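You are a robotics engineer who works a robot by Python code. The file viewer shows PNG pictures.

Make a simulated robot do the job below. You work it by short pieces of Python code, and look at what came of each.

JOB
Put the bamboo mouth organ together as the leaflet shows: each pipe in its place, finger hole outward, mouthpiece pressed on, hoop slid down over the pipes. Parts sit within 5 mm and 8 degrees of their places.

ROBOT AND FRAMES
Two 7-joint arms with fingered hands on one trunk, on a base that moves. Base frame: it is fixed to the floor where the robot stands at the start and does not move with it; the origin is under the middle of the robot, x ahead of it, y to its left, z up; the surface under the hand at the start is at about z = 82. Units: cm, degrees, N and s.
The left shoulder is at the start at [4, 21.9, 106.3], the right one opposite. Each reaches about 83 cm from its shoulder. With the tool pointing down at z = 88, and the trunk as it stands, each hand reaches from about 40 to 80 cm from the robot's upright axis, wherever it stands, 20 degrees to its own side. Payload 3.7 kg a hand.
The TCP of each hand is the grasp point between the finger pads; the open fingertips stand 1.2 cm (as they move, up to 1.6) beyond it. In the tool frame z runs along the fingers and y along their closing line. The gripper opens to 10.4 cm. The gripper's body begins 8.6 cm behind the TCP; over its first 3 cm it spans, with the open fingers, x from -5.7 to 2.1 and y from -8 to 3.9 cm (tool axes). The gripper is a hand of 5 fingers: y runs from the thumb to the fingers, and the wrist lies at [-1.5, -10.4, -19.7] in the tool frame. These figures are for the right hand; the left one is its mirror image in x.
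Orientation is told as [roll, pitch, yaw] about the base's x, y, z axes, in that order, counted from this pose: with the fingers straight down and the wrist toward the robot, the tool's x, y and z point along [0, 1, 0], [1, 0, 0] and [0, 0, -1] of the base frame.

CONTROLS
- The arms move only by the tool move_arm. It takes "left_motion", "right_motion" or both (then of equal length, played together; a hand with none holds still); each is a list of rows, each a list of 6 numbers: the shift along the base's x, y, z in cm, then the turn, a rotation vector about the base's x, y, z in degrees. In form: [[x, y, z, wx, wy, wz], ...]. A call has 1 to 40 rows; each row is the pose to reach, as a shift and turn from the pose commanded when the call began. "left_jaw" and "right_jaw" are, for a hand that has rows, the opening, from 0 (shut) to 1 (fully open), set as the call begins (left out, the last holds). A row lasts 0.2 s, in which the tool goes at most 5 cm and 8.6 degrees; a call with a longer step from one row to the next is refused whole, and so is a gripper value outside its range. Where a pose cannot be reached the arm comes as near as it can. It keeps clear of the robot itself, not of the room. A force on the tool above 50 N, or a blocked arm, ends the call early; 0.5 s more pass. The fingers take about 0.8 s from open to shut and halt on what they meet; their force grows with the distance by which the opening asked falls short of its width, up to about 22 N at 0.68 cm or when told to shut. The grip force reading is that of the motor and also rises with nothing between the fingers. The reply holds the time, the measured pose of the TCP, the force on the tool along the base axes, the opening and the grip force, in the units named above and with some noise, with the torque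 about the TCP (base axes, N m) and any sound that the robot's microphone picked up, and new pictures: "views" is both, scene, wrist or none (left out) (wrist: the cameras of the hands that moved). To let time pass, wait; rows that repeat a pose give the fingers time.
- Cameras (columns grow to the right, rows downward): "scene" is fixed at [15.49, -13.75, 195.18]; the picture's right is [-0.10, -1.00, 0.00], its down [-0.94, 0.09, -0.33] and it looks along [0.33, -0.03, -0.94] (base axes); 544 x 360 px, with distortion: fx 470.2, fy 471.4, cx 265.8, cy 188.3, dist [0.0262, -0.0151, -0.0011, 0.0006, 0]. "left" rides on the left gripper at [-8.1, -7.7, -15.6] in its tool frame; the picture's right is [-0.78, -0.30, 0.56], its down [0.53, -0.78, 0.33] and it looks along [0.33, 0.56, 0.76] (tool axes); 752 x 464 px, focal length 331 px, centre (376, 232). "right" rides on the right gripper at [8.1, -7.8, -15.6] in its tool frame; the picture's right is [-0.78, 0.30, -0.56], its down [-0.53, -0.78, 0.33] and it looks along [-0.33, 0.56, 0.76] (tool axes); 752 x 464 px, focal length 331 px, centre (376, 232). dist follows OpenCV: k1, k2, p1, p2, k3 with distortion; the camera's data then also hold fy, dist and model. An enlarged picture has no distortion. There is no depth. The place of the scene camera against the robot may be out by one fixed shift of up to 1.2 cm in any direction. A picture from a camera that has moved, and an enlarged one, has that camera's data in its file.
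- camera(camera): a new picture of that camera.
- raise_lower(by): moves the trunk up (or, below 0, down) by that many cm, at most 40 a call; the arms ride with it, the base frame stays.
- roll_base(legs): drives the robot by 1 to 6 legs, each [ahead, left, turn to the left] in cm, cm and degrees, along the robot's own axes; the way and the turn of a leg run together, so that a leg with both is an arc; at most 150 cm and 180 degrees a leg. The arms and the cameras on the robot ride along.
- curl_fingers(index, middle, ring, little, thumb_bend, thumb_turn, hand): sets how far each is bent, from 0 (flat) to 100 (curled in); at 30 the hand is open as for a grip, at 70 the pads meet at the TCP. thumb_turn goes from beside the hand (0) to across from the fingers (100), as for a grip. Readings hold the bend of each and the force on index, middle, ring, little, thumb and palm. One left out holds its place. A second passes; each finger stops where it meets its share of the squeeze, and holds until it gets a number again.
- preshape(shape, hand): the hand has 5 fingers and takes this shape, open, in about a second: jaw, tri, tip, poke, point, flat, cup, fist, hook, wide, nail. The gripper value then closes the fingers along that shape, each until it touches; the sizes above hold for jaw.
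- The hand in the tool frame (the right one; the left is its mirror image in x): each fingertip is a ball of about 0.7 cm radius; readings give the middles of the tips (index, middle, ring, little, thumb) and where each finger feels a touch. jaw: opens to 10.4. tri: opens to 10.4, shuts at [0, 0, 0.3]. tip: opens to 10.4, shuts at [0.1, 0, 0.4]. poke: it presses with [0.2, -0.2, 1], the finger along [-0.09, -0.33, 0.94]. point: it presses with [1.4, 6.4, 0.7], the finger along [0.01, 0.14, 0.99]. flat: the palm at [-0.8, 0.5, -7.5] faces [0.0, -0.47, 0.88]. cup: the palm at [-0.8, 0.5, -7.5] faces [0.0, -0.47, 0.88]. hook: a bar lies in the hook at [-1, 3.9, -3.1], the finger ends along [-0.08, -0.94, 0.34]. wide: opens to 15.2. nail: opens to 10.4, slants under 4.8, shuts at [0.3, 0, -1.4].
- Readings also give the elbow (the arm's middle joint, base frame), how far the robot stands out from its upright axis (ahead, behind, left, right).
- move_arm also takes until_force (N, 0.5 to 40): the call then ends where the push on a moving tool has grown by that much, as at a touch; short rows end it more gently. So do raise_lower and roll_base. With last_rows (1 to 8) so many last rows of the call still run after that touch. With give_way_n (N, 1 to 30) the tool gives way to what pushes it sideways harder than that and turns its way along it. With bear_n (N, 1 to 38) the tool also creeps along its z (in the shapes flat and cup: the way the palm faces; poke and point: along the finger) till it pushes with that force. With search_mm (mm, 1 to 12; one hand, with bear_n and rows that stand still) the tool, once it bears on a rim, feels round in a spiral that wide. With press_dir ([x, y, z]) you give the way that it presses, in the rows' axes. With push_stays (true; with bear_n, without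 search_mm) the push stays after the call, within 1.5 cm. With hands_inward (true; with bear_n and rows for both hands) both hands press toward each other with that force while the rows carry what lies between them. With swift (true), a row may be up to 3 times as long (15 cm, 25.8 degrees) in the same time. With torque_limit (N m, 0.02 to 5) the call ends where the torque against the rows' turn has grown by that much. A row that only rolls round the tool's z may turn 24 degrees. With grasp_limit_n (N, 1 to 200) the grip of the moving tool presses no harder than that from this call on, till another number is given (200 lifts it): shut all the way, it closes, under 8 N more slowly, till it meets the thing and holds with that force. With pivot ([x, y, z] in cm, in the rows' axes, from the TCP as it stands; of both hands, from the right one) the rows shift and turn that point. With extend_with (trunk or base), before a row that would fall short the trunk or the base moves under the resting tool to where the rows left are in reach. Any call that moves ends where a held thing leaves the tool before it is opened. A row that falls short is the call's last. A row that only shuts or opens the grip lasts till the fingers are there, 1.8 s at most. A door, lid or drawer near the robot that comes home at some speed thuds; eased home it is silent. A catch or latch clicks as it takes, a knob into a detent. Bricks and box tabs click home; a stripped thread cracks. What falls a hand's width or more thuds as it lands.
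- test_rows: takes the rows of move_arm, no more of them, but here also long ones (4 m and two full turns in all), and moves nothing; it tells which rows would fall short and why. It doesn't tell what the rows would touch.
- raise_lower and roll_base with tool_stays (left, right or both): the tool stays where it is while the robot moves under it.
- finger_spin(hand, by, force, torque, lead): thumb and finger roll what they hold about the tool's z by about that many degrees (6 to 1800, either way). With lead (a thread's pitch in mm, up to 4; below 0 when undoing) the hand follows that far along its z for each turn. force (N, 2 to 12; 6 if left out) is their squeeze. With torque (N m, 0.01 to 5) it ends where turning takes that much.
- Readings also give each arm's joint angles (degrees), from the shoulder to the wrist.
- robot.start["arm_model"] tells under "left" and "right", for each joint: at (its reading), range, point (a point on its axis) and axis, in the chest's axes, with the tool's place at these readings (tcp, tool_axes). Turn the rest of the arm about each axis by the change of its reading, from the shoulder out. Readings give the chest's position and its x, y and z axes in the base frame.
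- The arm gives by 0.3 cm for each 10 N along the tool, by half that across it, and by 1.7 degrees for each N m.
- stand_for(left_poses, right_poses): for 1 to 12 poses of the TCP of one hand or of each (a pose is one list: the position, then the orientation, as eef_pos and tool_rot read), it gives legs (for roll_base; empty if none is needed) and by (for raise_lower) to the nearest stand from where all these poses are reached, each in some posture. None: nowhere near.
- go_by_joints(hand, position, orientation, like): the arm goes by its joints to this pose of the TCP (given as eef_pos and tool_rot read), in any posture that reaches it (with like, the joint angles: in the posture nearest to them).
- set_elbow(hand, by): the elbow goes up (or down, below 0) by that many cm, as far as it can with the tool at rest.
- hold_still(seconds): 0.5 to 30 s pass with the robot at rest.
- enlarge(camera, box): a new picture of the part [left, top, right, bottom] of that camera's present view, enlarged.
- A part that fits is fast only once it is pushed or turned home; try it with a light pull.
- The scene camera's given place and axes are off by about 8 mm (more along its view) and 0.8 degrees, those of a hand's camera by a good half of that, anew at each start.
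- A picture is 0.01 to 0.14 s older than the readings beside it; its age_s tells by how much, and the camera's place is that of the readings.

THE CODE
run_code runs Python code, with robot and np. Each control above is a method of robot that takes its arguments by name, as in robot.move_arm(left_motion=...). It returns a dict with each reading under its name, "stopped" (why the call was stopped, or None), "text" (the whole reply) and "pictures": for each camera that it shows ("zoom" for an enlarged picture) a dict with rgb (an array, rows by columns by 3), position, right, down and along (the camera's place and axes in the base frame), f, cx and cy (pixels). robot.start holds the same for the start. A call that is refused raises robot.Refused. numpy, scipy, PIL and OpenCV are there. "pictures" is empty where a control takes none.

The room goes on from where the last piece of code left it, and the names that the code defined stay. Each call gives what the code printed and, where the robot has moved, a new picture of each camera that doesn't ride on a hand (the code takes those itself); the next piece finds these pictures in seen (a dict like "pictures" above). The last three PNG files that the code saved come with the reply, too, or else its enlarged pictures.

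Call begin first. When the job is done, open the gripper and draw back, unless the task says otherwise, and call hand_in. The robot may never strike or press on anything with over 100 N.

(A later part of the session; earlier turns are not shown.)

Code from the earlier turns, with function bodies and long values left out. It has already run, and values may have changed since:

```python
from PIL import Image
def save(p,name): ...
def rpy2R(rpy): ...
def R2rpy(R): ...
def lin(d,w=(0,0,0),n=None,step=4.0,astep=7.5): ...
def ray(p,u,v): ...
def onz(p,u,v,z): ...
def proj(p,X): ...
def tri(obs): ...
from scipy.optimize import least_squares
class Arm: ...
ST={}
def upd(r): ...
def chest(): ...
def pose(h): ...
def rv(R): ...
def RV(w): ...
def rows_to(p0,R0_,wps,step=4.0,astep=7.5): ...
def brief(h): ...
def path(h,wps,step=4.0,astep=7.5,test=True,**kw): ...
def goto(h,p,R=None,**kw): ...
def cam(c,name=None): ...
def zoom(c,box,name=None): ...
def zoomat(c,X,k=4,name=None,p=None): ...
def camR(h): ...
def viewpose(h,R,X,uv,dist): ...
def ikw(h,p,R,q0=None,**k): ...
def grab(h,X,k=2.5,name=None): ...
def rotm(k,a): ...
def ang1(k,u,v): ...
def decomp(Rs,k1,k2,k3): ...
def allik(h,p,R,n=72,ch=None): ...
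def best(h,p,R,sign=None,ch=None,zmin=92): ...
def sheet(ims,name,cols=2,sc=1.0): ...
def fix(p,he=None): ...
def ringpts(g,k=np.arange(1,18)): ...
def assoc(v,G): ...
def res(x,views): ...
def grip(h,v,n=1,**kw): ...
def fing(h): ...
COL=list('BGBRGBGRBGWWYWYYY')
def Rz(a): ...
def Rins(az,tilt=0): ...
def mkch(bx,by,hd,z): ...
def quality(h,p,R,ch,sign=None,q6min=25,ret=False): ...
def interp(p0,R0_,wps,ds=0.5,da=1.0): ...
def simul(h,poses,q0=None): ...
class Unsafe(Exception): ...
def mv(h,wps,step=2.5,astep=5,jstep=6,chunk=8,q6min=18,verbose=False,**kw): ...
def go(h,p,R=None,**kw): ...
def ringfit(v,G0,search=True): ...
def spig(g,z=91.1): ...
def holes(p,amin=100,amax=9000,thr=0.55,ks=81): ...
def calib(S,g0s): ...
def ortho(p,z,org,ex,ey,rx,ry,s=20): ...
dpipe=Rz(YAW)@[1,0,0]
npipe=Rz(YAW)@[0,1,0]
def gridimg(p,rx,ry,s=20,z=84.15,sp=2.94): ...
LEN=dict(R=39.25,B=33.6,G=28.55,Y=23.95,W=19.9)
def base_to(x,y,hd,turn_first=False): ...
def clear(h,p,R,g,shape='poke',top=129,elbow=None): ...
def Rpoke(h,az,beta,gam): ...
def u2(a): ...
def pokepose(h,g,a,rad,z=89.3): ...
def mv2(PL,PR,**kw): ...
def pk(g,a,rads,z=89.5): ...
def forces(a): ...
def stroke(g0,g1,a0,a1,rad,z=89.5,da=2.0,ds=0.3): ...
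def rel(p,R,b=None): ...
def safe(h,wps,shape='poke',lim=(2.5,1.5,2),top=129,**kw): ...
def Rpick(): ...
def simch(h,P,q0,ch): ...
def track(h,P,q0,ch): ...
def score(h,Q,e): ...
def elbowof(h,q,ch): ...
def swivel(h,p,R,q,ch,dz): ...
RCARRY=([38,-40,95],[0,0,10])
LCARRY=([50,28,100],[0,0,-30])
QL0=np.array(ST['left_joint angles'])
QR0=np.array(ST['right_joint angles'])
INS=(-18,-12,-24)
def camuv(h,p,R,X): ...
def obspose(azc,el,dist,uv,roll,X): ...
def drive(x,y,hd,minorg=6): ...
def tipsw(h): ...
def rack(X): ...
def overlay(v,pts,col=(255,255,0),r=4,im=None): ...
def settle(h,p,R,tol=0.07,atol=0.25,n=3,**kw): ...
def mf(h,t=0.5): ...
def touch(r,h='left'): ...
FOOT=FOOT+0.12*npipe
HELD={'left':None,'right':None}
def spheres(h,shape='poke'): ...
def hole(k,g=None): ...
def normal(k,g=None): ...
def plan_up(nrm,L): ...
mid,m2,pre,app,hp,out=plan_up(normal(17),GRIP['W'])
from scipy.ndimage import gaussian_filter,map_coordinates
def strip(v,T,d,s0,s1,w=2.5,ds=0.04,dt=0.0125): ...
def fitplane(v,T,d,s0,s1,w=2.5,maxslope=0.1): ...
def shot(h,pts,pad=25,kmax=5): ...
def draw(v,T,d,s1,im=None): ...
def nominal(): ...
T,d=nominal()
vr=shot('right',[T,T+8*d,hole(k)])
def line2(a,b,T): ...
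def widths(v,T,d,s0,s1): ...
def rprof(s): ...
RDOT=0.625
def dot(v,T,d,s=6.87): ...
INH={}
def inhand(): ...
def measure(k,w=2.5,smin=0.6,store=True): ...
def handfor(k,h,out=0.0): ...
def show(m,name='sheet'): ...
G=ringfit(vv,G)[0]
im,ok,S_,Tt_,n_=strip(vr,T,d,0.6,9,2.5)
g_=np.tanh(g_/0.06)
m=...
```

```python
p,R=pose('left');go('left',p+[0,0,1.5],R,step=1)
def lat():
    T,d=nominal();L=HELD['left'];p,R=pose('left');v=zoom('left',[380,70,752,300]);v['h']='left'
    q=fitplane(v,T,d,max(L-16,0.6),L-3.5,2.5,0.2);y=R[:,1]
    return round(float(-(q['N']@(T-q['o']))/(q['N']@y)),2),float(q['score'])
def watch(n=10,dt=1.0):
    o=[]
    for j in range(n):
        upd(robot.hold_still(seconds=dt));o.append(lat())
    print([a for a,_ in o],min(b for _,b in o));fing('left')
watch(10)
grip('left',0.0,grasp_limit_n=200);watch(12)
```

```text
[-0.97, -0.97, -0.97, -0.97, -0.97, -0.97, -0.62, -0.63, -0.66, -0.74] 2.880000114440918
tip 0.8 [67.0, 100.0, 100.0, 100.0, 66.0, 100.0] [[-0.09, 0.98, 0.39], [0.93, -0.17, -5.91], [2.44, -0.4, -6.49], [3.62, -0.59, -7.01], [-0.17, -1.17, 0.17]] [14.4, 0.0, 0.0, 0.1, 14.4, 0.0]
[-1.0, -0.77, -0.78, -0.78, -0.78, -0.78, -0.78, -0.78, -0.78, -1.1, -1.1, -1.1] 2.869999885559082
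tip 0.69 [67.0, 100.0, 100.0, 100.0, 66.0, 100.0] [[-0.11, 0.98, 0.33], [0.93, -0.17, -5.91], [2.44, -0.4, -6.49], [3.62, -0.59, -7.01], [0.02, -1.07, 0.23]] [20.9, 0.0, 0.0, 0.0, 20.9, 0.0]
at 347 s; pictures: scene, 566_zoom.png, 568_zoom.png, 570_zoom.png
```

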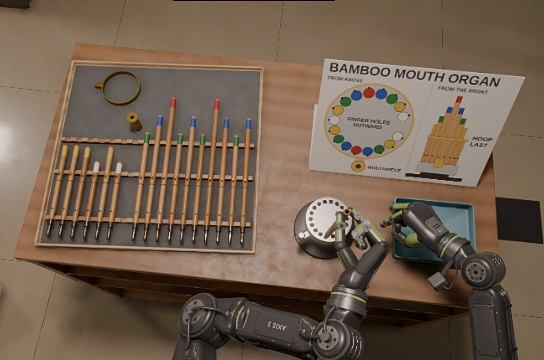

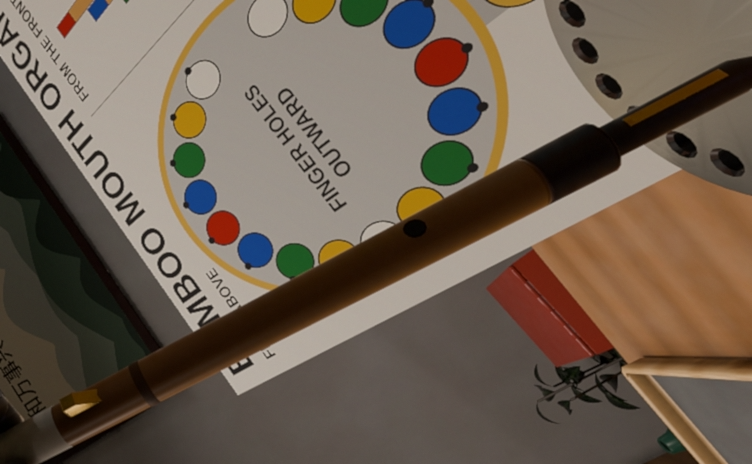

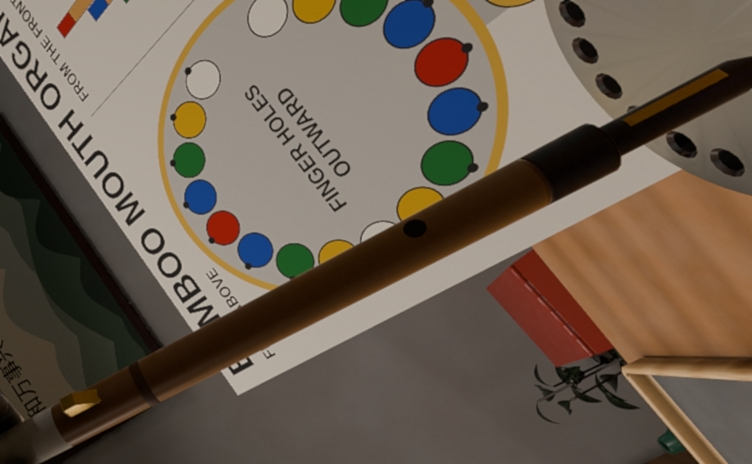

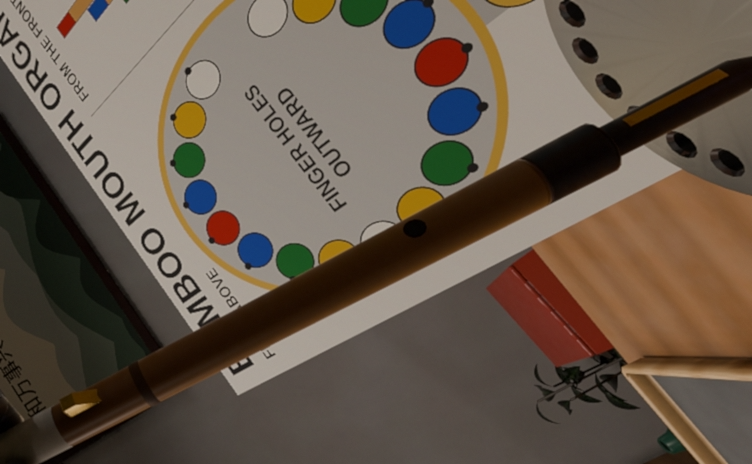

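```python
def good(m): return m['pr']['score']>2.15 and m['pl']['score']>2.0 and np.abs(m['res']).max()<4
_measure=measure
def measure(k,w=2.5,smin=0.6,wait=0.5,verbose=True):
    if wait: upd(robot.hold_still(seconds=wait))
    T,d=inhand();L=HELD['left'];p,R=pose('left');gpt=p+R@[0,0,0.35]
    vr=shot('right',[T+(smin-0.8)*d,T+8.5*d,hole(k)]);vl=shot('left',[T+(L-2)*d,T+max(L-17,0)*d],pad=35)
    pr=fitplane(vr,T,d,smin,9,w,0.1);pl=fitplane(vl,T,d,max(L-17,smin),L-3.5,min(w,2.0),0.13)
    def f(x):
        A=np.r_[x[:2],T[2]];D=np.r_[x[2:4],1];o=[]
        for q,sg in((pr,(0.02,0.04)),(pl,(0.08,0.08))):
            for s_,g_ in zip(q['s'],sg): o.append(q['N']@(A+s_*D-q['o'])/g_)
        return np.r_[o,((A+(gpt[2]-A[2])*D)-gpt)[:2]/0.15]
    s=least_squares(f,np.r_[T[:2],d[:2]]);T2=np.r_[s.x[:2],T[2]];d2=np.r_[s.x[2:],1];d2/=np.linalg.norm(d2)
    def own(v,q):
        X=T2+6.87*d2;return dot(v,T2-q['N']*(q['N']@(X-q['o'])),d2)
    dr=own(vr,pr);dl=own(vl,pl) if L-6.87<16.5 else None
    if dr and abs(dr['s']-6.87)<0.9: T2=T2+(dr['s']-6.87)*d2
    azs=[(x['az'],(1-(x['t']/RDOT)**2)) for x in(dr,dl) if x];az=np.average([a for a,_ in azs],weights=[b for _,b in azs]) if azs else None
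    m=dict(T=T2,d=d2,az=az,vr=vr,vl=vl,pr=pr,pl=pl,dr=dr,dl=dl,res=s.fun);m['ok']=good(m)
    if m['ok']:
        INH['T']=R.T@(T2-p);INH['d']=R.T@d2
        if az is not None: INH['f']=R.T@u2(az)
        elif 'f' not in INH: INH['f']=np.array([0,0,-1.])
    e=T2-hole(k);n_=normal(k);m['e']=e;m['roll']=None if az is None else round((az-n_+180)%360-180,1)
    if verbose: print(f"{'ok ' if m['ok'] else 'BAD'} rad {e@u2(n_):.2f} tan {e@u2(n_+90):.2f} z {e[2]:.2f} tilt {np.degrees(d2[:2]).round(1)} roll {m['roll']} sc {pr['score']:.1f} {pl['score']:.1f} res {np.abs(s.fun).max():.1f} az r/l {dr and dr['az']} {dl and dl['az']}")
    return m
def quick(h,p,R,n=2,**kw):
    p0,R_=pose(h);d=np.array(p)-p0;w=rv(R@R_.T);n=max(n,int(np.ceil(max(np.linalg.norm(d)/0.8,np.linalg.norm(w)/3))))
    return upd(robot.move_arm(**{h+'_motion':[[float(x) for x in np.r_[d,w]*(j+1)/n] for j in range(n)]},**kw))
def down(dz,f,step=0.2,h='left'):
    n=max(1,int(np.ceil(abs(dz)/step)));z0=pose(h)[0][2]
    r=upd(robot.move_arm(**{h+'_motion':[[0,0,-dz*(j+1)/n,0,0,0] for j in range(n)]},until_force=f))
    print(f"down {z0-pose(h)[0][2]:.2f} of {dz} F {ST[h+'_contact_force']} stop {bool(r['stopped'])}",[l for l in r['text'].split('\n') if 'sound' in l or 'hear' in l]);return r
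INH.clear();m=measure(17)
assert m['ok']
go('left',*handfor(17,1.0),step=0.8)
for it in range(5):
    m=measure(17);assert m['ok']
    if np.linalg.norm(m['e'][:2])<0.13 and m['e'][2]<0.7 and abs(m['roll'])<2.5: break
    quick('left',*handfor(17,0.45))
r=down(m['e'][2]+1.0,3)
m=measure(17,smin=1.6);show(m);print(mf('left'))
```

```text
ok  rad 0.68 tan -2.11 z 2.54 tilt [-0.4 -4.3] roll 15.7 sc 2.6 2.9 res 2.3 az r/l 202.1 198.7
ok  rad -0.05 tan 0.00 z 0.99 tilt [-0.1 -0.1] roll 0.2 sc 2.9 2.9 res 2.1 az r/l 187.2 183.2
ok  rad -0.13 tan -0.11 z 0.37 tilt [-0.1 -0.1] roll -0.3 sc 3.0 2.9 res 1.9 az r/l 187.7 182.1
ok  rad 0.05 tan 0.02 z 0.46 tilt [ 0.1 -0.1] roll 0.4 sc 3.0 2.9 res 2.2 az r/l 188.7 182.5
down 1.50 of 1.4587189341837643 F [0.5, -0.6, 0.0] stop False []
ok  rad -0.05 tan -0.05 z -1.07 tilt [-0.1 -0.3] roll 0.5 sc 2.9 2.9 res 1.9 az r/l 186.6 184.2
[ 0.12 -0.05 -0.14]
at 355 s; pictures: scene, sheet.png
```

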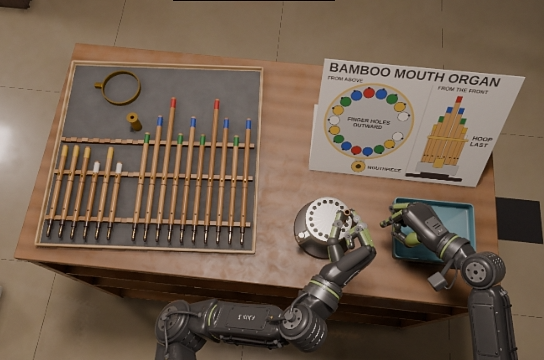

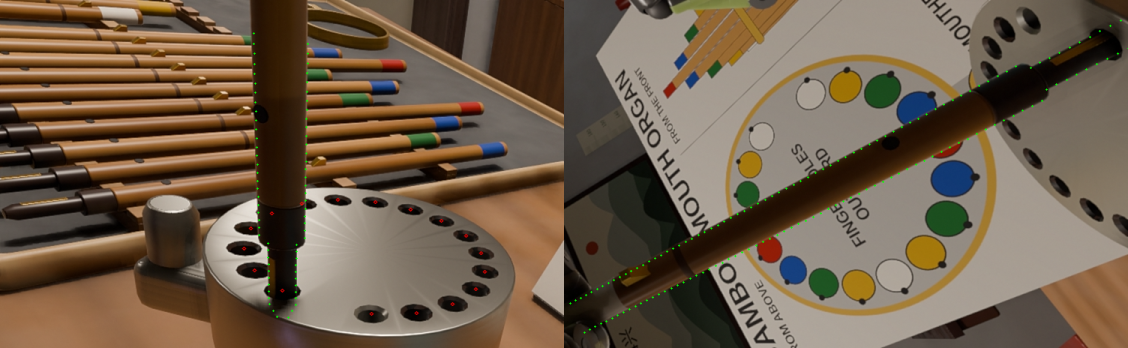

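```python
for j in range(8):
    r=down(0.3,8,0.1);F=mf('left');print(F,ST['left_eef_pos'],ST['left_fingertips'][0],ST['left_fingertips'][4])
    if F[2]>7: break
m=measure(17,smin=3.1);z=grab('right',hole(17)+[0,0,1],5,'c1')
```

```text
down 0.27 of 0.3 F [-0.9, 0.1, 0.5] stop False []
[ 0.41  0.14 -0.02] [39.91, -31.2, 109.09] [-0.11, 0.98, 0.33] [0.02, -1.07, 0.23]
down 0.46 of 0.3 F [0.6, -0.3, -0.6] stop False []
[-0.04  0.35 -0.07] [39.94, -31.18, 108.63] [-0.11, 0.98, 0.33] [0.02, -1.07, 0.23]
down 0.14 of 0.3 F [-1.4, 0.6, -0.6] stop False []
[0.02 0.17 0.09] [39.83, -31.1, 108.49] [-0.11, 0.98, 0.33] [0.02, -1.07, 0.23]
down 0.28 of 0.3 F [-0.4, 1.0, -0.2] stop False []
[-0.02  0.01 -0.22] [39.85, -31.21, 108.21] [-0.11, 0.98, 0.33] [0.02, -1.07, 0.23]
down 0.27 of 0.3 F [-0.5, 0.4, 0.4] stop False []
[ 0.15 -0.05  0.05] [39.77, -31.2, 107.94] [-0.11, 0.98, 0.33] [0.02, -1.07, 0.23]
down 0.40 of 0.3 F [-0.1, -0.1, 0.1] stop False []
[ 0.21  0.43 -0.34] [39.93, -31.28, 107.54] [-0.11, 0.98, 0.33] [0.02, -1.07, 0.23]
down 0.02 of 0.3 F [-0.3, 0.3, 3.1] stop False []
[0.18 0.62 2.94] [39.93, -31.27, 107.52] [-0.11, 0.98, 0.33] [0.02, -1.07, 0.23]
down 0.05 of 0.3 F [0.6, 0.6, 6.5] stop False []
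[ 0.47 -0.71  6.59] [39.75, -31.37, 107.35] [-0.11, 0.98, 0.33] [0.04, -1.13, 0.17]
ok  rad -0.06 tan 0.04 z -2.96 tilt [-0.6 -0.5] roll 0.4 sc 2.9 3.0 res 1.6 az r/l 187.4 183.5
at 368 s; pictures: scene, c1.png
```

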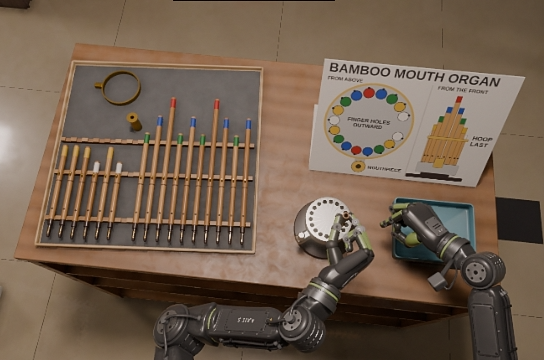

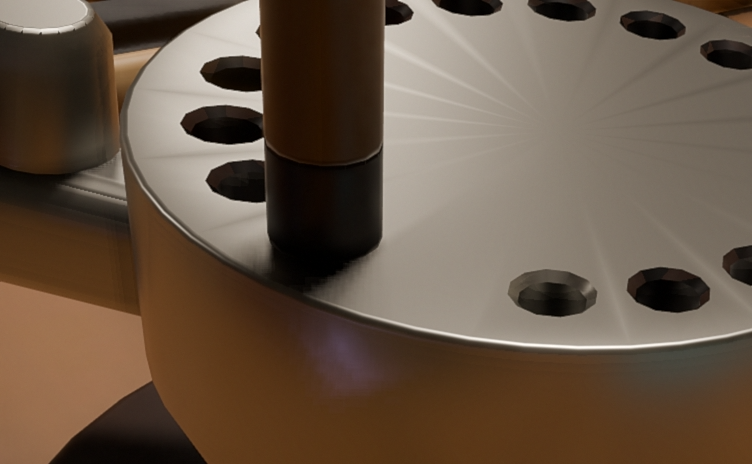

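```python
r=down(0.3,4,0.1);print(mf('left'),ST['left_eef_pos'])
for j in range(5):
    r=down(-0.25,20,0.125);F=mf('left');print(F,ST['left_eef_pos'])
    if F[2]<-2.5: break
m=measure(17,smin=3.1);z=grab('right',hole(17)+[0,0,1],5,'c1')
```

```text
down 0.07 of 0.3 F [0.0, 0.4, 9.1] stop False []
[0.2  0.42 9.76] [39.91, -31.17, 107.27]
down -0.03 of -0.25 F [0.2, 0.0, 7.9] stop False []
[0.36 0.07 7.35] [39.89, -31.2, 107.31]
down -0.07 of -0.25 F [0.8, -0.4, 4.8] stop False []
[-0.2   0.07  4.45] [39.83, -31.17, 107.39]
down -0.03 of -0.25 F [-0.1, 0.1, 1.4] stop False []
[0.1  0.42 1.43] [39.82, -31.09, 107.42]
down -0.27 of -0.25 F [-0.3, 0.6, -0.1] stop False []
[ 0.42  0.29 -0.58] [39.92, -31.17, 107.71]
down -0.17 of -0.25 F [0.2, -0.5, 0.0] stop False []
[ 0.06  0.21 -0.21] [39.81, -31.09, 107.88]
ok  rad -0.05 tan 0.01 z -2.57 tilt [-0.2 -0.2] roll 0.4 sc 3.0 2.9 res 1.2 az r/l 187.4 183.5
at 376 s; pictures: scene, c1.png
```

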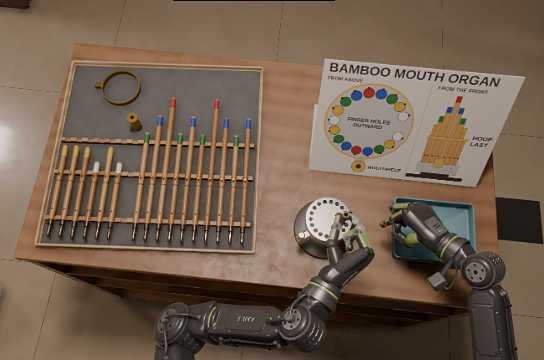

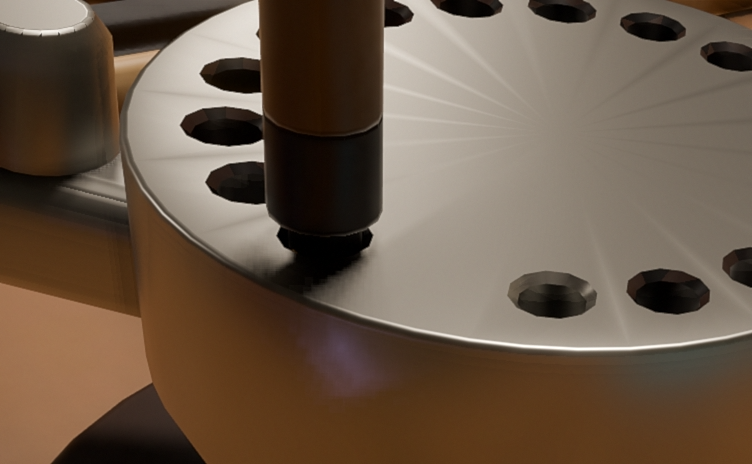

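```python
r=down(0.9,2.5,0.15);print(mf('left'))
m=measure(17,smin=3.1)
grip('left',0.0,grasp_limit_n=4);fing('left');m=measure(17,smin=3.1)
grip('left',0.22);fing('left');m=measure(17,smin=3.1)
HL=HELD['left'];HELD['left']=None
p,R=pose('left');go('left',p+5*u2(normal(17)),R,step=1)
def standing(k,h='right',top=9,name=None):
    T=hole(k)-[0,0,2.93];d=np.array([0,0,1.]);v=shot(h,[T+2.8*d,T+top*d]);q=fitplane(v,T,d,3.2,top,1.2,0.05)
    A,B=q['P'];d2=(B-A)/np.linalg.norm(B-A);T2=A-q['s'][0]*d2;x=dot(v,T2,d2)
    if name: Image.fromarray(draw(v,T2,d2,top)).save(name+'.png')
    return dict(k=k,score=float(q['score']),c=round(float(q['c']),2),lean=round(float(np.degrees(q['m'])),1),roll=x and round((x['az']-normal(k)+180)%360-180,1),s=x and x['s'],t=x and x['t'])
upd(robot.hold_still(seconds=1));print(standing(17,name='c1'))
```

```text
down 0.38 of 0.9 F [0.7, -0.4, 1.0] stop True []
[0.16 0.14 1.45]
ok  rad -0.09 tan 0.03 z -2.98 tilt [-0.6 -0.3] roll -0.5 sc 2.9 3.0 res 1.2 az r/l 186.8 182.5
tip 0.67 [68.0, 100.0, 100.0, 100.0, 67.0, 100.0] [[-0.3, 0.92, 0.38], [0.93, -0.17, -5.91], [2.44, -0.4, -6.49], [3.62, -0.59, -7.01], [-0.01, -1.03, 0.17]] [7.7, 0.0, 0.1, 0.1, 8.0, 0.1]
ok  rad -0.07 tan 0.01 z -2.97 tilt [-0.5 -0.6] roll 0.7 sc 3.0 3.0 res 1.2 az r/l 187.8 183.7
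tip 2.33 [61.0, 96.0, 96.0, 98.0, 62.0, 100.0] [[-0.05, 1.81, 0.43], [0.95, -0.35, -5.17], [2.52, -0.65, -5.77], [3.66, -0.9, -6.43], [0.0, -1.92, 0.3]] [0.0, 0.0, 0.0, 0.0, 0.0, 0.0]
ok  rad -0.07 tan 0.04 z -2.97 tilt [-0.2  0. ] roll -1.3 sc 2.9 3.0 res 1.1 az r/l 186.4 181.5
{'k': 17, 'score': 2.940000057220459, 'c': -0.05, 'lean': 0.5, 'roll': np.float64(0.9), 's': 6.83, 't': 0.46}
at 384 s; pictures: scene, c1.png
```

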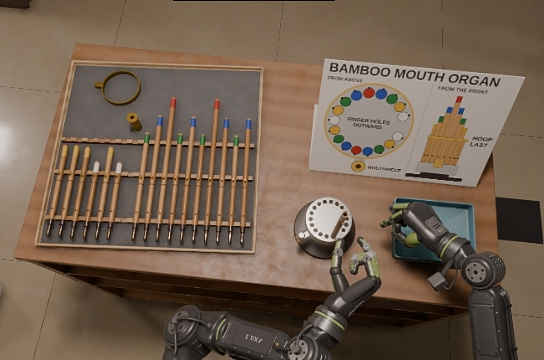

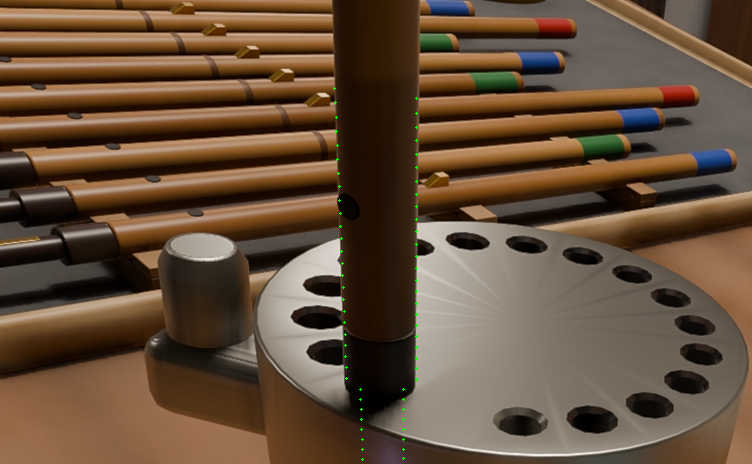

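```python
DONE={17:10};USED={10}
def top_now(): return 91.55-2.93+max([LEN[COL[i]] for i in DONE.values()]+[3.5])
def relbow(h,q0):
    p,R=pose(h);ch=chest();dz=elbowof(h,ikw(h,p,R,q0)[0],ch)[2]-ST[h+'_elbow'][2]
    if abs(dz)>1.5: upd(robot.set_elbow(hand=h,by=float(dz)))
def retreat(plan,drop):
    mid,m2,pre,app=plan[:4]
    p,R=pose('right');dirn=(p-G[:3])*[1,1,0];dirn/=np.linalg.norm(dirn)
    safe('right',[(p+5*dirn+[-3,0,3],R),rel(*RCARRY)],step=3.5,astep=7);relbow('right',QR0)
    safe('left',[app,pre,m2,mid],'tri',lim=(1.0,1.5,2),step=3,astep=6)
    if drop: upd(robot.set_elbow(hand='left',by=drop))
    safe('left',[rel(*LCARRY)],'tri',step=3,astep=6);relbow('left',QL0)
GRIP={c:LEN[c]-1.1 for c in LEN};GRIP['G']=LEN['G']-0.95
def pick(i,stand=None,force=15,lift=1.5):
    if stand is None: stand=(6.6,24,-48) if i>=10 else (6.6,24,-60)
    print('base',drive(*stand))
    gp=FOOT[i]+GRIP[COL[i]]*dpipe
    safe('left',[(gp+[0,0,10],Rpick())],'tri',step=3.5,astep=7,jaw=0.3);go('left',gp+[0,0,3],Rpick(),step=2,jaw=0.135);upd(robot.hold_still(seconds=0.5))
    Lg=GRIP[COL[i]];v=shot('left',[gp+1.5*dpipe,gp-13*dpipe]);q=fitplane(v,FOOT[i],dpipe,Lg-13,Lg-4,1.25,0.03)
    off=float(-(q['N']@(gp-4*dpipe-q['o']))/(q['N']@npipe));print('lateral',round(off,2),'score',q['score'],'open',ST['left_opening'])
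    Image.fromarray(overlay(v,[gp+off*npipe+s*dpipe for s in range(-12,2)],(0,255,0),2)).save('pick.png')
    if q['score']<2.0 or abs(off)>0.5: raise Unsafe('pipe not where expected')
    gp=gp+off*npipe
    go('left',gp+[0,0,1.8],Rpick(),step=1);settle('left',gp+[0,0,1.7],Rpick())
    r=down(pose('left')[0][2]-gp[2]-0.3,4);dz=pose('left')[0][2]-gp[2];print('depth',round(dz,2),touch(r),ST['left_finger forces'])
    if dz>0.62: raise Unsafe('fingers not deep enough')
    r=grip('left',0.0,grasp_limit_n=force);print('grip',ST['left_opening'],ST['left_grasp_force'],touch(r))
    if not 0.5<ST['left_opening']<1.25: raise Unsafe('grip width')
    HELD['left']=Lg;INH.clear();USED.add(i)
    go('left',pose('left')[0]+[0,0,lift],Rpick(),step=0.6);return gp
retreat((mid,m2,pre,app),8);print(brief('left'),brief('right'))
gp=pick(12)
watch(10);Image.fromarray(np.zeros((8,8,3),np.uint8)).save('x.png')
```

```text
l p=[ 39.43  -6.65 100.26] rot=[0.0, 0.0, -53.8] F=[0.1, 0.2, 0.4] open=2.31 gf=0.1 q=[97.9, 64.3, -74.2, 100.2, 93.1, -75.2, 7.4] stop=None r p=[  1.15 -64.21  95.  ] rot=[0.0, 0.1, -13.6] F=[-0.6, -0.4, -0.5] open=0.0 gf=0.1 q=[58.1, 100.3, -44.1, 121.6, 92.6, -63.5, 16.0] stop=None
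base [6.8, 24.27, -48.3]
lateral -0.0 score 2.77 open 1.51
down 1.62 of 1.469999999999996 F [0.1, 0.2, 0.1] stop False []
depth 0.15 [] [0.1, 0.0, 0.0, 0.1, 0.0, 0.1]
grip 0.9 15.7 ['left_touch: [[-0.13, 0.62, 0.16], -, -, -, [0.01, -0.7, 0.18]]']
[-1.54, -1.39, -0.28, -0.29, -0.28, -0.38, -0.42, -0.46, -1.02, -1.02] 2.890000104904175
tip 0.91 [68.0, 100.0, 100.0, 100.0, 66.0, 100.0] [[-0.02, 1.04, 0.47], [0.84, -0.2, -5.87], [2.57, -0.38, -6.63], [3.68, -0.5, -7.13], [-0.01, -1.1, 0.19]] [13.0, 0.0, 0.0, 0.1, 13.9, 0.0]
at 425 s; pictures: scene, pick.png, x.png
```

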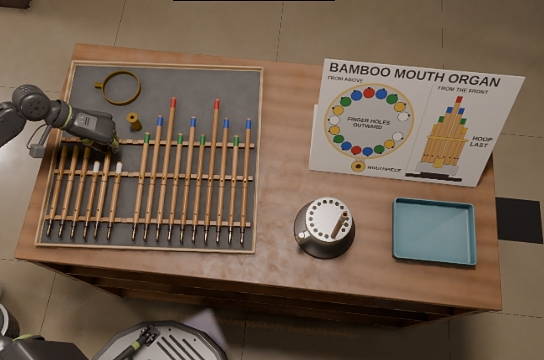

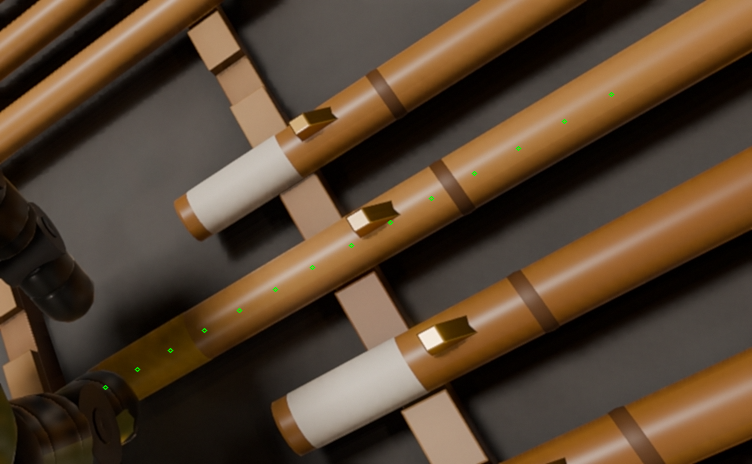

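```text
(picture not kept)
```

```python
grip('left',0.055,grasp_limit_n=200);print(ST['left_grasp_force']);watch(12)
r=upd(robot.curl_fingers(index=70,thumb_bend=70,hand='left'));print(ST['left_grasp_force']);watch(16)
Image.fromarray(np.zeros((8,8,3),np.uint8)).save('x.png')
```

```text
9.3
[-0.89, -0.81, -0.78, -0.86, -1.0, -0.94, -0.98, -1.04, -1.01, -1.0, -0.96, -0.99] 2.890000104904175
tip 0.56 [66.0, 93.0, 95.0, 96.0, 67.0, 100.0] [[-0.12, 1.0, 0.54], [0.81, -0.29, -4.81], [2.47, -0.67, -5.63], [3.78, -0.88, -6.07], [-0.09, -1.09, 0.34]] [0.1, 0.0, 0.0, 0.0, 0.2, 0.0]
0.2
[-1.08, -1.08, -1.08, -1.08, -1.08, -1.08, -1.08, -1.08, -1.08, -1.08, -1.08, -1.08, -1.08, -1.08, -1.08, -1.08] 2.8499999046325684
fingers 0.15 [70.0, 93.0, 95.0, 96.0, 69.0, 100.0] [[-0.53, 0.72, 0.45], [0.81, -0.29, -4.81], [2.47, -0.67, -5.63], [3.78, -0.88, -6.07], [-0.01, -0.75, 0.35]] [0.1, 0.0, 0.0, 0.0, 0.1, 0.1]
at 455 s; pictures: scene, x.png
```

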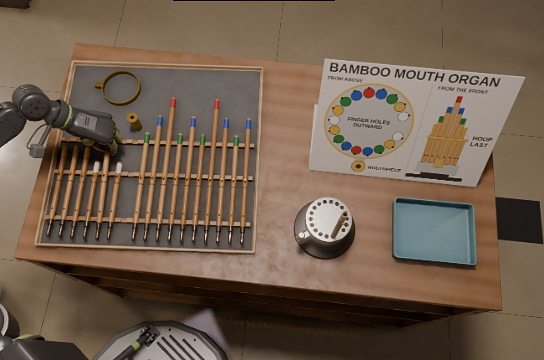

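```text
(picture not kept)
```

```python
HELD['left']=None
cam('left','left');print(brief('left'))
v=grab('left',gp-10*dpipe,1.3);Image.fromarray(gridimg(v,(-1,26),(29,42),32,sp=2.903)).save('g1.png')
z=zoom('scene',[40,130,160,255],'s1')
```

```text
l p=[69.4  20.88 85.76] rot=[0.0, -0.1, -97.8] F=[-0.9, -0.4, -0.4] open=0.15 gf=0.3 q=[74.5, 83.8, -73.7, 87.9, 116.5, -65.8, -51.7] stop=None
at 455 s; pictures: scene, left.png, g1.png, s1.png
```

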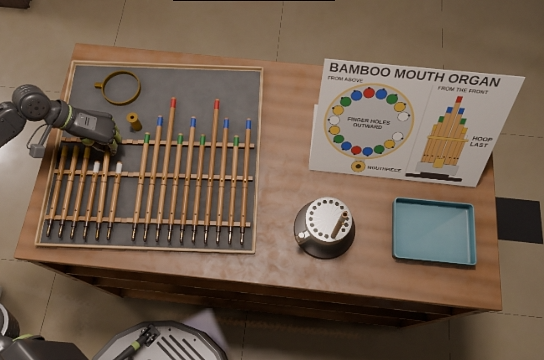

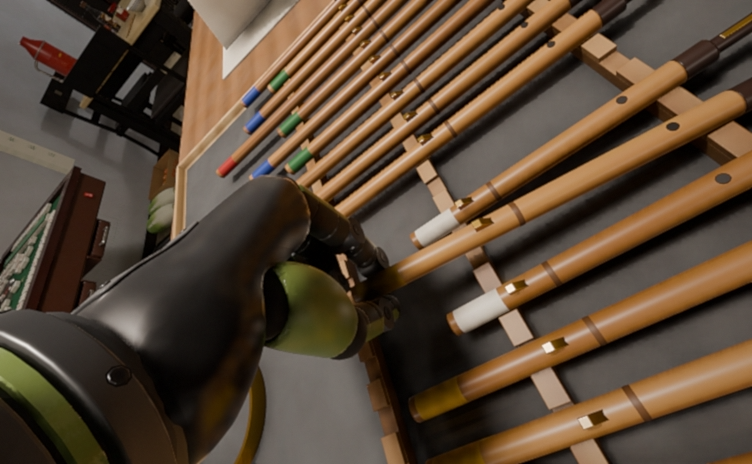

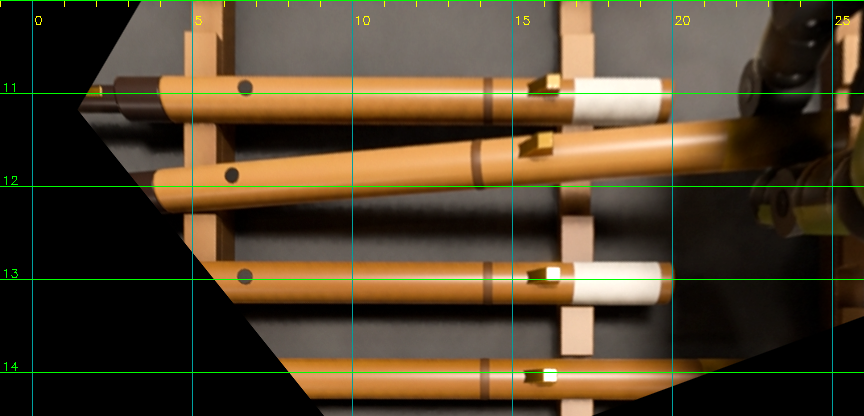

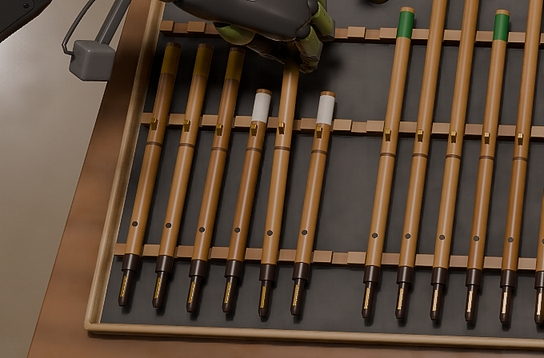

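```python
r=down(1.75,3,0.2);print(brief('left'))
upd(robot.curl_fingers(index=66,thumb_bend=66,hand='left'));fing('left')
upd(robot.curl_fingers(index=62,thumb_bend=62,hand='left'));fing('left')
go('left',gp+[0,0,4],Rpick(),step=0.6)
upd(robot.preshape(shape='tip',hand='left'));grip('left',0.3);fing('left')
v=grab('left',gp-10*dpipe,1.3);Image.fromarray(gridimg(v,(-1,26),(29,42),32,sp=2.903)).save('g1.png')
```

```text
down 1.56 of 1.75 F [-0.1, 0.4, 0.6] stop False []
l p=[69.42 20.89 84.2 ] rot=[0.0, 0.0, -97.8] F=[-0.1, 0.4, 0.6] open=0.16 gf=0.2 q=[72.4, 83.7, -74.5, 87.9, 116.9, -63.2, -53.1] stop=None
fingers 1.09 [66.0, 93.0, 95.0, 96.0, 66.0, 100.0] [[-0.57, 1.26, 0.37], [0.81, -0.29, -4.81], [2.47, -0.67, -5.63], [3.78, -0.88, -6.07], [0.01, -1.31, 0.36]] [0.0, 0.1, 0.0, 0.0, 0.0, 0.0]
fingers 2.05 [62.0, 93.0, 95.0, 96.0, 62.0, 100.0] [[-0.66, 1.74, 0.47], [0.81, -0.29, -4.81], [2.47, -0.67, -5.63], [3.78, -0.88, -6.07], [-0.1, -1.76, 0.28]] [0.0, 0.0, 0.0, 0.0, 0.0, 0.0]
tip 2.87 [58.0, 93.0, 95.0, 96.0, 59.0, 100.0] [[-0.07, 2.19, 0.48], [0.84, -0.32, -4.69], [2.56, -0.65, -5.53], [3.59, -0.85, -6.13], [0.03, -2.24, 0.32]] [0.0, 0.1, 0.1, 0.0, 0.0, 0.0]
at 464 s; pictures: scene, g1.png
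```

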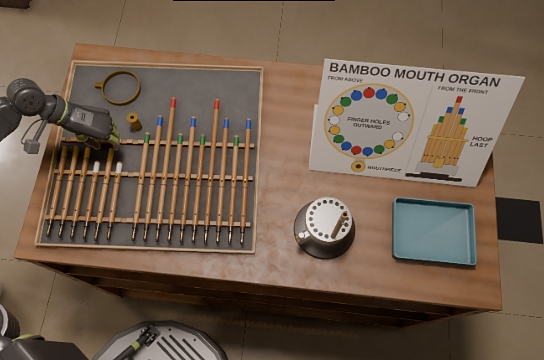

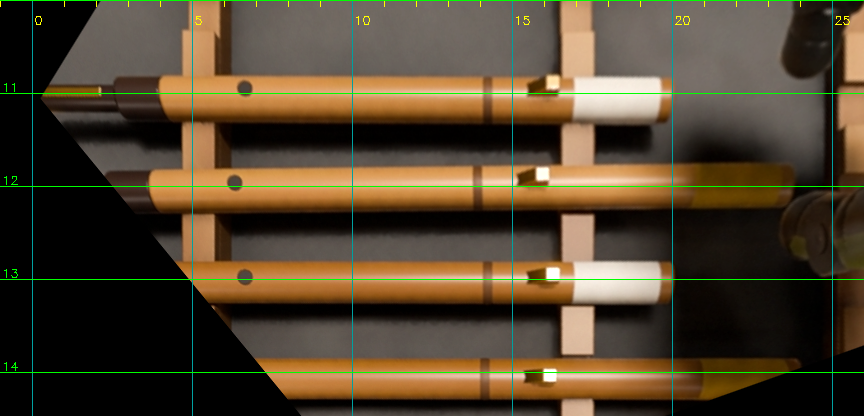

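```python
FOOT[12]-=0.35*dpipe
def pick(i,stand=None,force=200,lift=3,move=True):
    if move:
        if stand is None: stand=(6.6,24,-48) if i>=10 else (6.6,24,-60)
        print('base',drive(*stand))
    gp=FOOT[i]+GRIP[COL[i]]*dpipe
    if move: safe('left',[(gp+[0,0,10],Rpick())],'tri',step=3.5,astep=7,jaw=0.3)
    go('left',gp+[0,0,3],Rpick(),step=2,jaw=0.135);upd(robot.hold_still(seconds=0.7))
    Lg=GRIP[COL[i]];v=shot('left',[gp+1.5*dpipe,gp-13*dpipe]);q=fitplane(v,FOOT[i],dpipe,Lg-13,Lg-4,1.25,0.03)
    off=float(-(q['N']@(gp-4*dpipe-q['o']))/(q['N']@npipe));print('lateral',round(off,2),'score',q['score'],'open',ST['left_opening'])
    Image.fromarray(overlay(v,[gp+off*npipe+s*dpipe for s in range(-12,2)],(0,255,0),2)).save('pick.png')
    if q['score']<2.0 or abs(off)>0.5: raise Unsafe('pipe not where expected')
    gp=gp+off*npipe
    go('left',gp+[0,0,1.8],Rpick(),step=1);settle('left',gp+[0,0,1.7],Rpick())
    r=down(pose('left')[0][2]-gp[2]-0.4,4);dz=pose('left')[0][2]-gp[2];print('depth',round(dz,2),touch(r),ST['left_finger forces'])
    if dz>0.7: raise Unsafe('fingers not deep enough')
    for _ in range(2):
        dz=pose('left')[0][2]-gp[2]
        if abs(dz-0.36)>0.1: upd(robot.move_arm(left_motion=[[0,0,float(0.36-dz),0,0,0]]*2))
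    r=grip('left',0.0,grasp_limit_n=force);print('grip',round(pose('left')[0][2]-gp[2],2),ST['left_opening'],ST['left_grasp_force'],touch(r))
    if not 0.45<ST['left_opening']<1.25: raise Unsafe('grip width')
    HELD['left']=Lg;INH.clear();USED.add(i)
    r=go('left',pose('left')[0]+[0,0,lift],Rpick(),step=0.6);print('lifted',ST['left_opening'],ST['left_finger forces'],touch(r),lat());return gp
def holding(): 
    f=ST['left_finger forces']
    if min(f[0],f[4])<8 or not 0.4<ST['left_opening']<1.25: raise Unsafe('grip lost? %s %s'%(f,ST['left_opening']))
def carry(gp):
    holding();go('left',gp+[0,0,11],Rpick(),step=2);safe('left',[rel(*LCARRY)],'tri',step=3,astep=6);holding();print('base',drive(*INS));holding()
def present(k,obs=45):
    L=HELD['left'];*plan,out=plan_up(normal(k),L);out.sort(key=lambda o:-o[0]+0.15*abs(o[1]-8));print(out[0]);drop=out[0][1]
    if out[0][0]<8: print(out);raise Unsafe('no good arm path')
    mid,m2,pre,app=plan[:4];global PLAN;PLAN=(plan,drop)
    safe('left',[mid],'tri',step=3,astep=6)
    if drop: upd(robot.set_elbow(hand='left',by=-drop))
    safe('left',[m2,pre],'tri',step=3,astep=6);holding()
    safe('left',[app],'tri',lim=(1.0,1.5,2))
    po,Ro=obspose(normal(k)+obs,33,23,(200,210),0,hole(k)+[0,0,1]);dirn=(po-G[:3])*[1,1,0];dirn/=np.linalg.norm(dirn)
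    safe('right',[(po+5*dirn+[-3,0,3],Ro),(po,Ro)],step=3.5,astep=7);holding()
def regring(tol=0.4):
    v=grab('right',G[:3],3.2)
    try: g,miss,e=ringfit(v,G)
    except Exception as ex: print('ring fit failed',ex);return
    print('ring',g,'n',len(v['k']),'err',round(e,2))
    if e<1.5 and len(v['k'])>=4 and np.linalg.norm(g[:2]-G[:2])<tol and abs(g[4]-G[4])<2: G[:]=g
    else: print('ring NOT updated')
gp=pick(12,move=False);carry(gp);present(16);regring()
go('left',PLAN[0][3][0]-2*u2(normal(16))-[0,0,0.5],PLAN[0][3][1],step=1)
m=measure(16);show(m)
```

```text
lateral -0.1 score 2.83 open 1.35
down 1.18 of 1.2499999999999916 F [0.6, 0.3, 0.3] stop False []
depth 0.47 [] [0.1, 0.0, 0.0, 0.1, 0.1, 0.1]
grip 0.4 0.82 22.3 ['left_touch: [[-0.11, 0.67, 0.31], -, -, -, [0.05, -0.67, 0.31]]']
lifted 0.81 [20.7, 0.0, 0.0, 0.1, 20.7, 0.1] ['left_touch: [[-0.13, 0.68, 0.31], -, -, -, [0.04, -0.63, 0.23]]'] (-0.98, 2.8399999141693115)
base [-18.34, -12.1, -23.8]
(24, 5, array([ 67.,  32., -48., 114.,  22., -53., -44.]), array([25., 10., 97.]), 11)
ring [  44.02  -30.89   91.55    4.08 -155.25] n 13 err 0.86
ok  rad 2.45 tan -1.05 z 1.72 tilt [-1.5 -2.4] roll 3.8 sc 2.7 2.9 res 0.8 az r/l 168.8 168.4
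at 494 s; pictures: scene, pick.png, sheet.png
```

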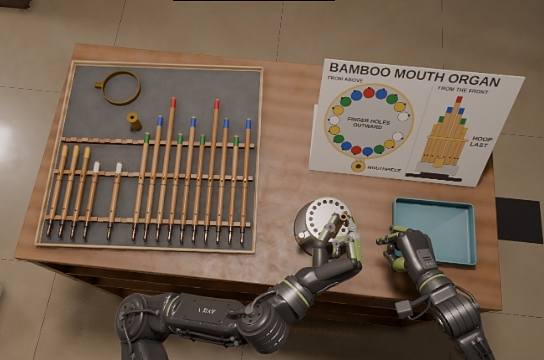

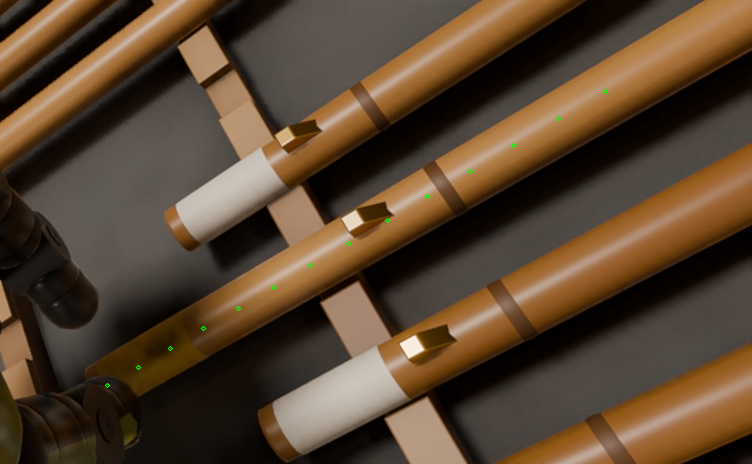

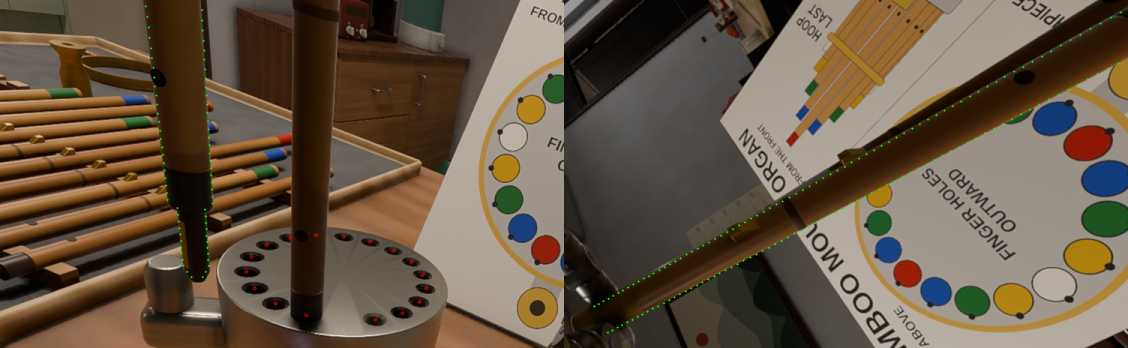

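```python
def observer(k,obs): 
    po,Ro=obspose(normal(k)+obs,33,23,(200,210),0,hole(k)+[0,0,1]);safe('right',[(po,Ro)])
def enter(k,tol=0.16):
    m=measure(k)
    if not m['ok']: m=measure(k)
    if not m['ok']: show(m);raise Unsafe('bad fit')
    quick('left',*handfor(k,0.8,1.3),n=3);m=measure(k)
    if not m['ok']: show(m);raise Unsafe('bad fit')
    quick('left',*handfor(k,0.5),n=3)
    for it in range(9):
        m=measure(k,w=1.6)
        if not m['ok']: show(m);raise Unsafe('bad fit')
        if np.linalg.norm(m['e'][:2])<tol and m['e'][2]<0.75 and (m['roll'] is None or abs(m['roll'])<3): break
        quick('left',*handfor(k,0.45))
    else: show(m);raise Unsafe('not aligned')
    r=down(m['e'][2]+1.1,3)
    m=measure(k,w=1.3,smin=1.7);show(m)
    if r['stopped'] or m['e'][2]>-0.7 or np.linalg.norm(m['e'][:2])>0.3: raise Unsafe('not in the hole')
    return m
def seat(k,m):
    for it in range(3):
        if m['ok'] and (np.degrees(np.linalg.norm(m['d'][:2]))>0.45 or abs(m['roll'] or 0)>1.5):
            quick('left',*handfor(k,m['e'][2]));m=measure(k,w=1.3,smin=1.9)
        else: break
    r=down(m['e'][2]+2.95+0.3,3,0.15);m=measure(k,w=1.2,smin=3.1);print('force',ST['left_mean force'])
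    if m['e'][2]>-2.8: show(m);raise Unsafe('not seated')
    return m
def release(k,jaw=0.2):
    grip('left',0.0,grasp_limit_n=4,n=5);grip('left',jaw);m=measure(k,w=1.2,smin=3.1);show(m)
    HELD['left']=None;p,R=pose('left');go('left',p+5*u2(normal(k)),R,step=1);upd(robot.hold_still(seconds=0.7));print(standing(k,name='c1'))
observer(16,30);regring()
m=enter(16);m=seat(16,m);release(16);DONE[16]=12;print(standing(17))
```

```text
ring [  44.2   -30.82   91.55    4.08 -155.25] n 9 err 0.26
ok  rad 2.57 tan -0.92 z 1.85 tilt [-1.5 -2.3] roll 3.2 sc 2.8 2.9 res 0.7 az r/l 166.3 169.3
ok  rad 1.53 tan 0.61 z 0.89 tilt [0.5 1.2] roll -3.0 sc 2.8 2.9 res 0.8 az r/l 162.7 160.9
ok  rad -0.08 tan -0.01 z 0.53 tilt [0.3 0.2] roll -0.8 sc 2.9 2.8 res 0.5 az r/l 167.4 160.9
down 1.74 of 1.6264332550191285 F [0.3, -0.1, -0.4] stop False []
ok  rad -0.12 tan -0.03 z -1.18 tilt [-0.3  0.1] roll 0.4 sc 3.0 2.8 res 0.9 az r/l 166.2 164.3
down 1.79 of 2.0664329814289886 F [-0.4, -0.5, 1.1] stop True []
ok  rad 0.11 tan 0.07 z -2.84 tilt [0.1 0. ] roll 0.1 sc 3.0 2.9 res 1.2 az r/l 166.6 163.3
force [0.0, 0.0, 0.82]
ok  rad 0.12 tan 0.11 z -2.83 tilt [0.4 0.2] roll -2.0 sc 3.0 2.8 res 0.5 az r/l 165.2 160.8
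{'k': 16, 'score': 2.9800000190734863, 'c': -0.03, 'lean': -0.0, 'roll': np.float64(0.4), 's': 6.92, 't': 0.34}
{'k': 17, 'score': 2.990000009536743, 'c': -0.0, 'lean': -0.0, 'roll': np.float64(0.3), 's': 6.92, 't': 0.09}
at 513 s; pictures: scene, sheet.png, c1.png
```

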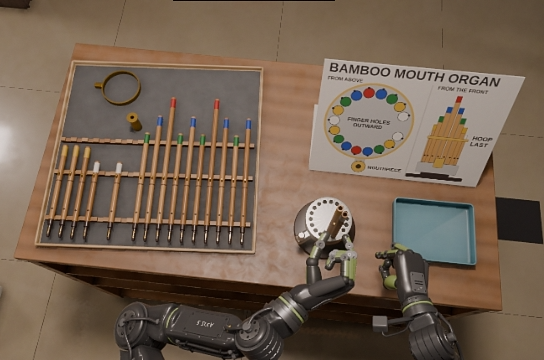

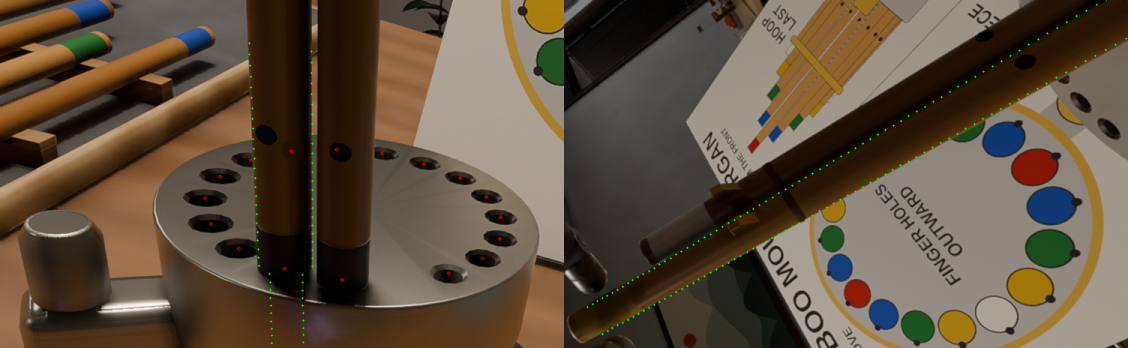

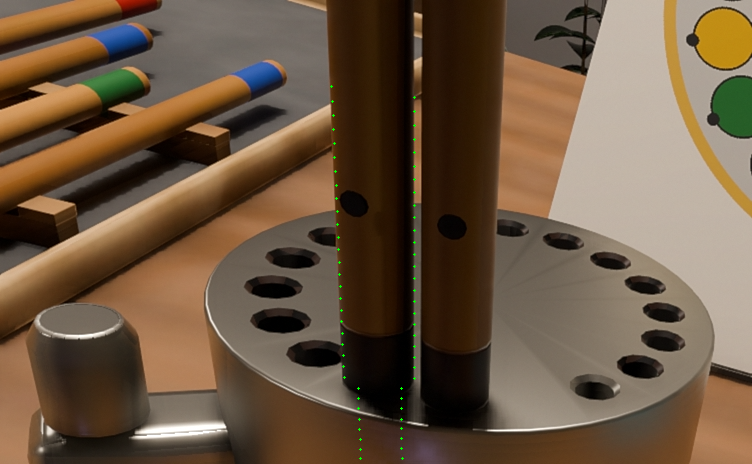

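```python
def back(): retreat(*PLAN)
def approach(k,obs=28):
    present(k,obs);regring();app=PLAN[0][3];go('left',app[0]-1.5*u2(normal(k))-[0,0,0.5],app[1],step=1)
back();gp=pick(9);cam('left','left');
```

```text
base [7.26, 24.2, -59.9]
lateral -0.11 score 2.77 open 1.45
down 1.16 of 1.2699999999999876 F [0.2, 0.5, 0.7] stop False []
depth 0.51 ['left_touch: [[-0.09, 2.26, -0.03], -, -, -, [0.03, -0.73, 0.28]]'] [1.1, 0.0, 0.0, 0.0, 0.4, 0.0]
grip 0.34 0.84 21.7 ['left_touch: [[-0.17, 0.47, 0.43], -, -, -, [-0.01, -0.76, 0.34]]']
lifted 0.63 [20.8, 0.0, 0.0, 0.1, 20.7, 0.0] ['left_touch: [[-0.1, 0.49, 0.4], -, -, -, [0.0, -0.69, 0.2]]'] (-1.52, 2.950000047683716)
at 541 s; pictures: scene, pick.png, left.png
```

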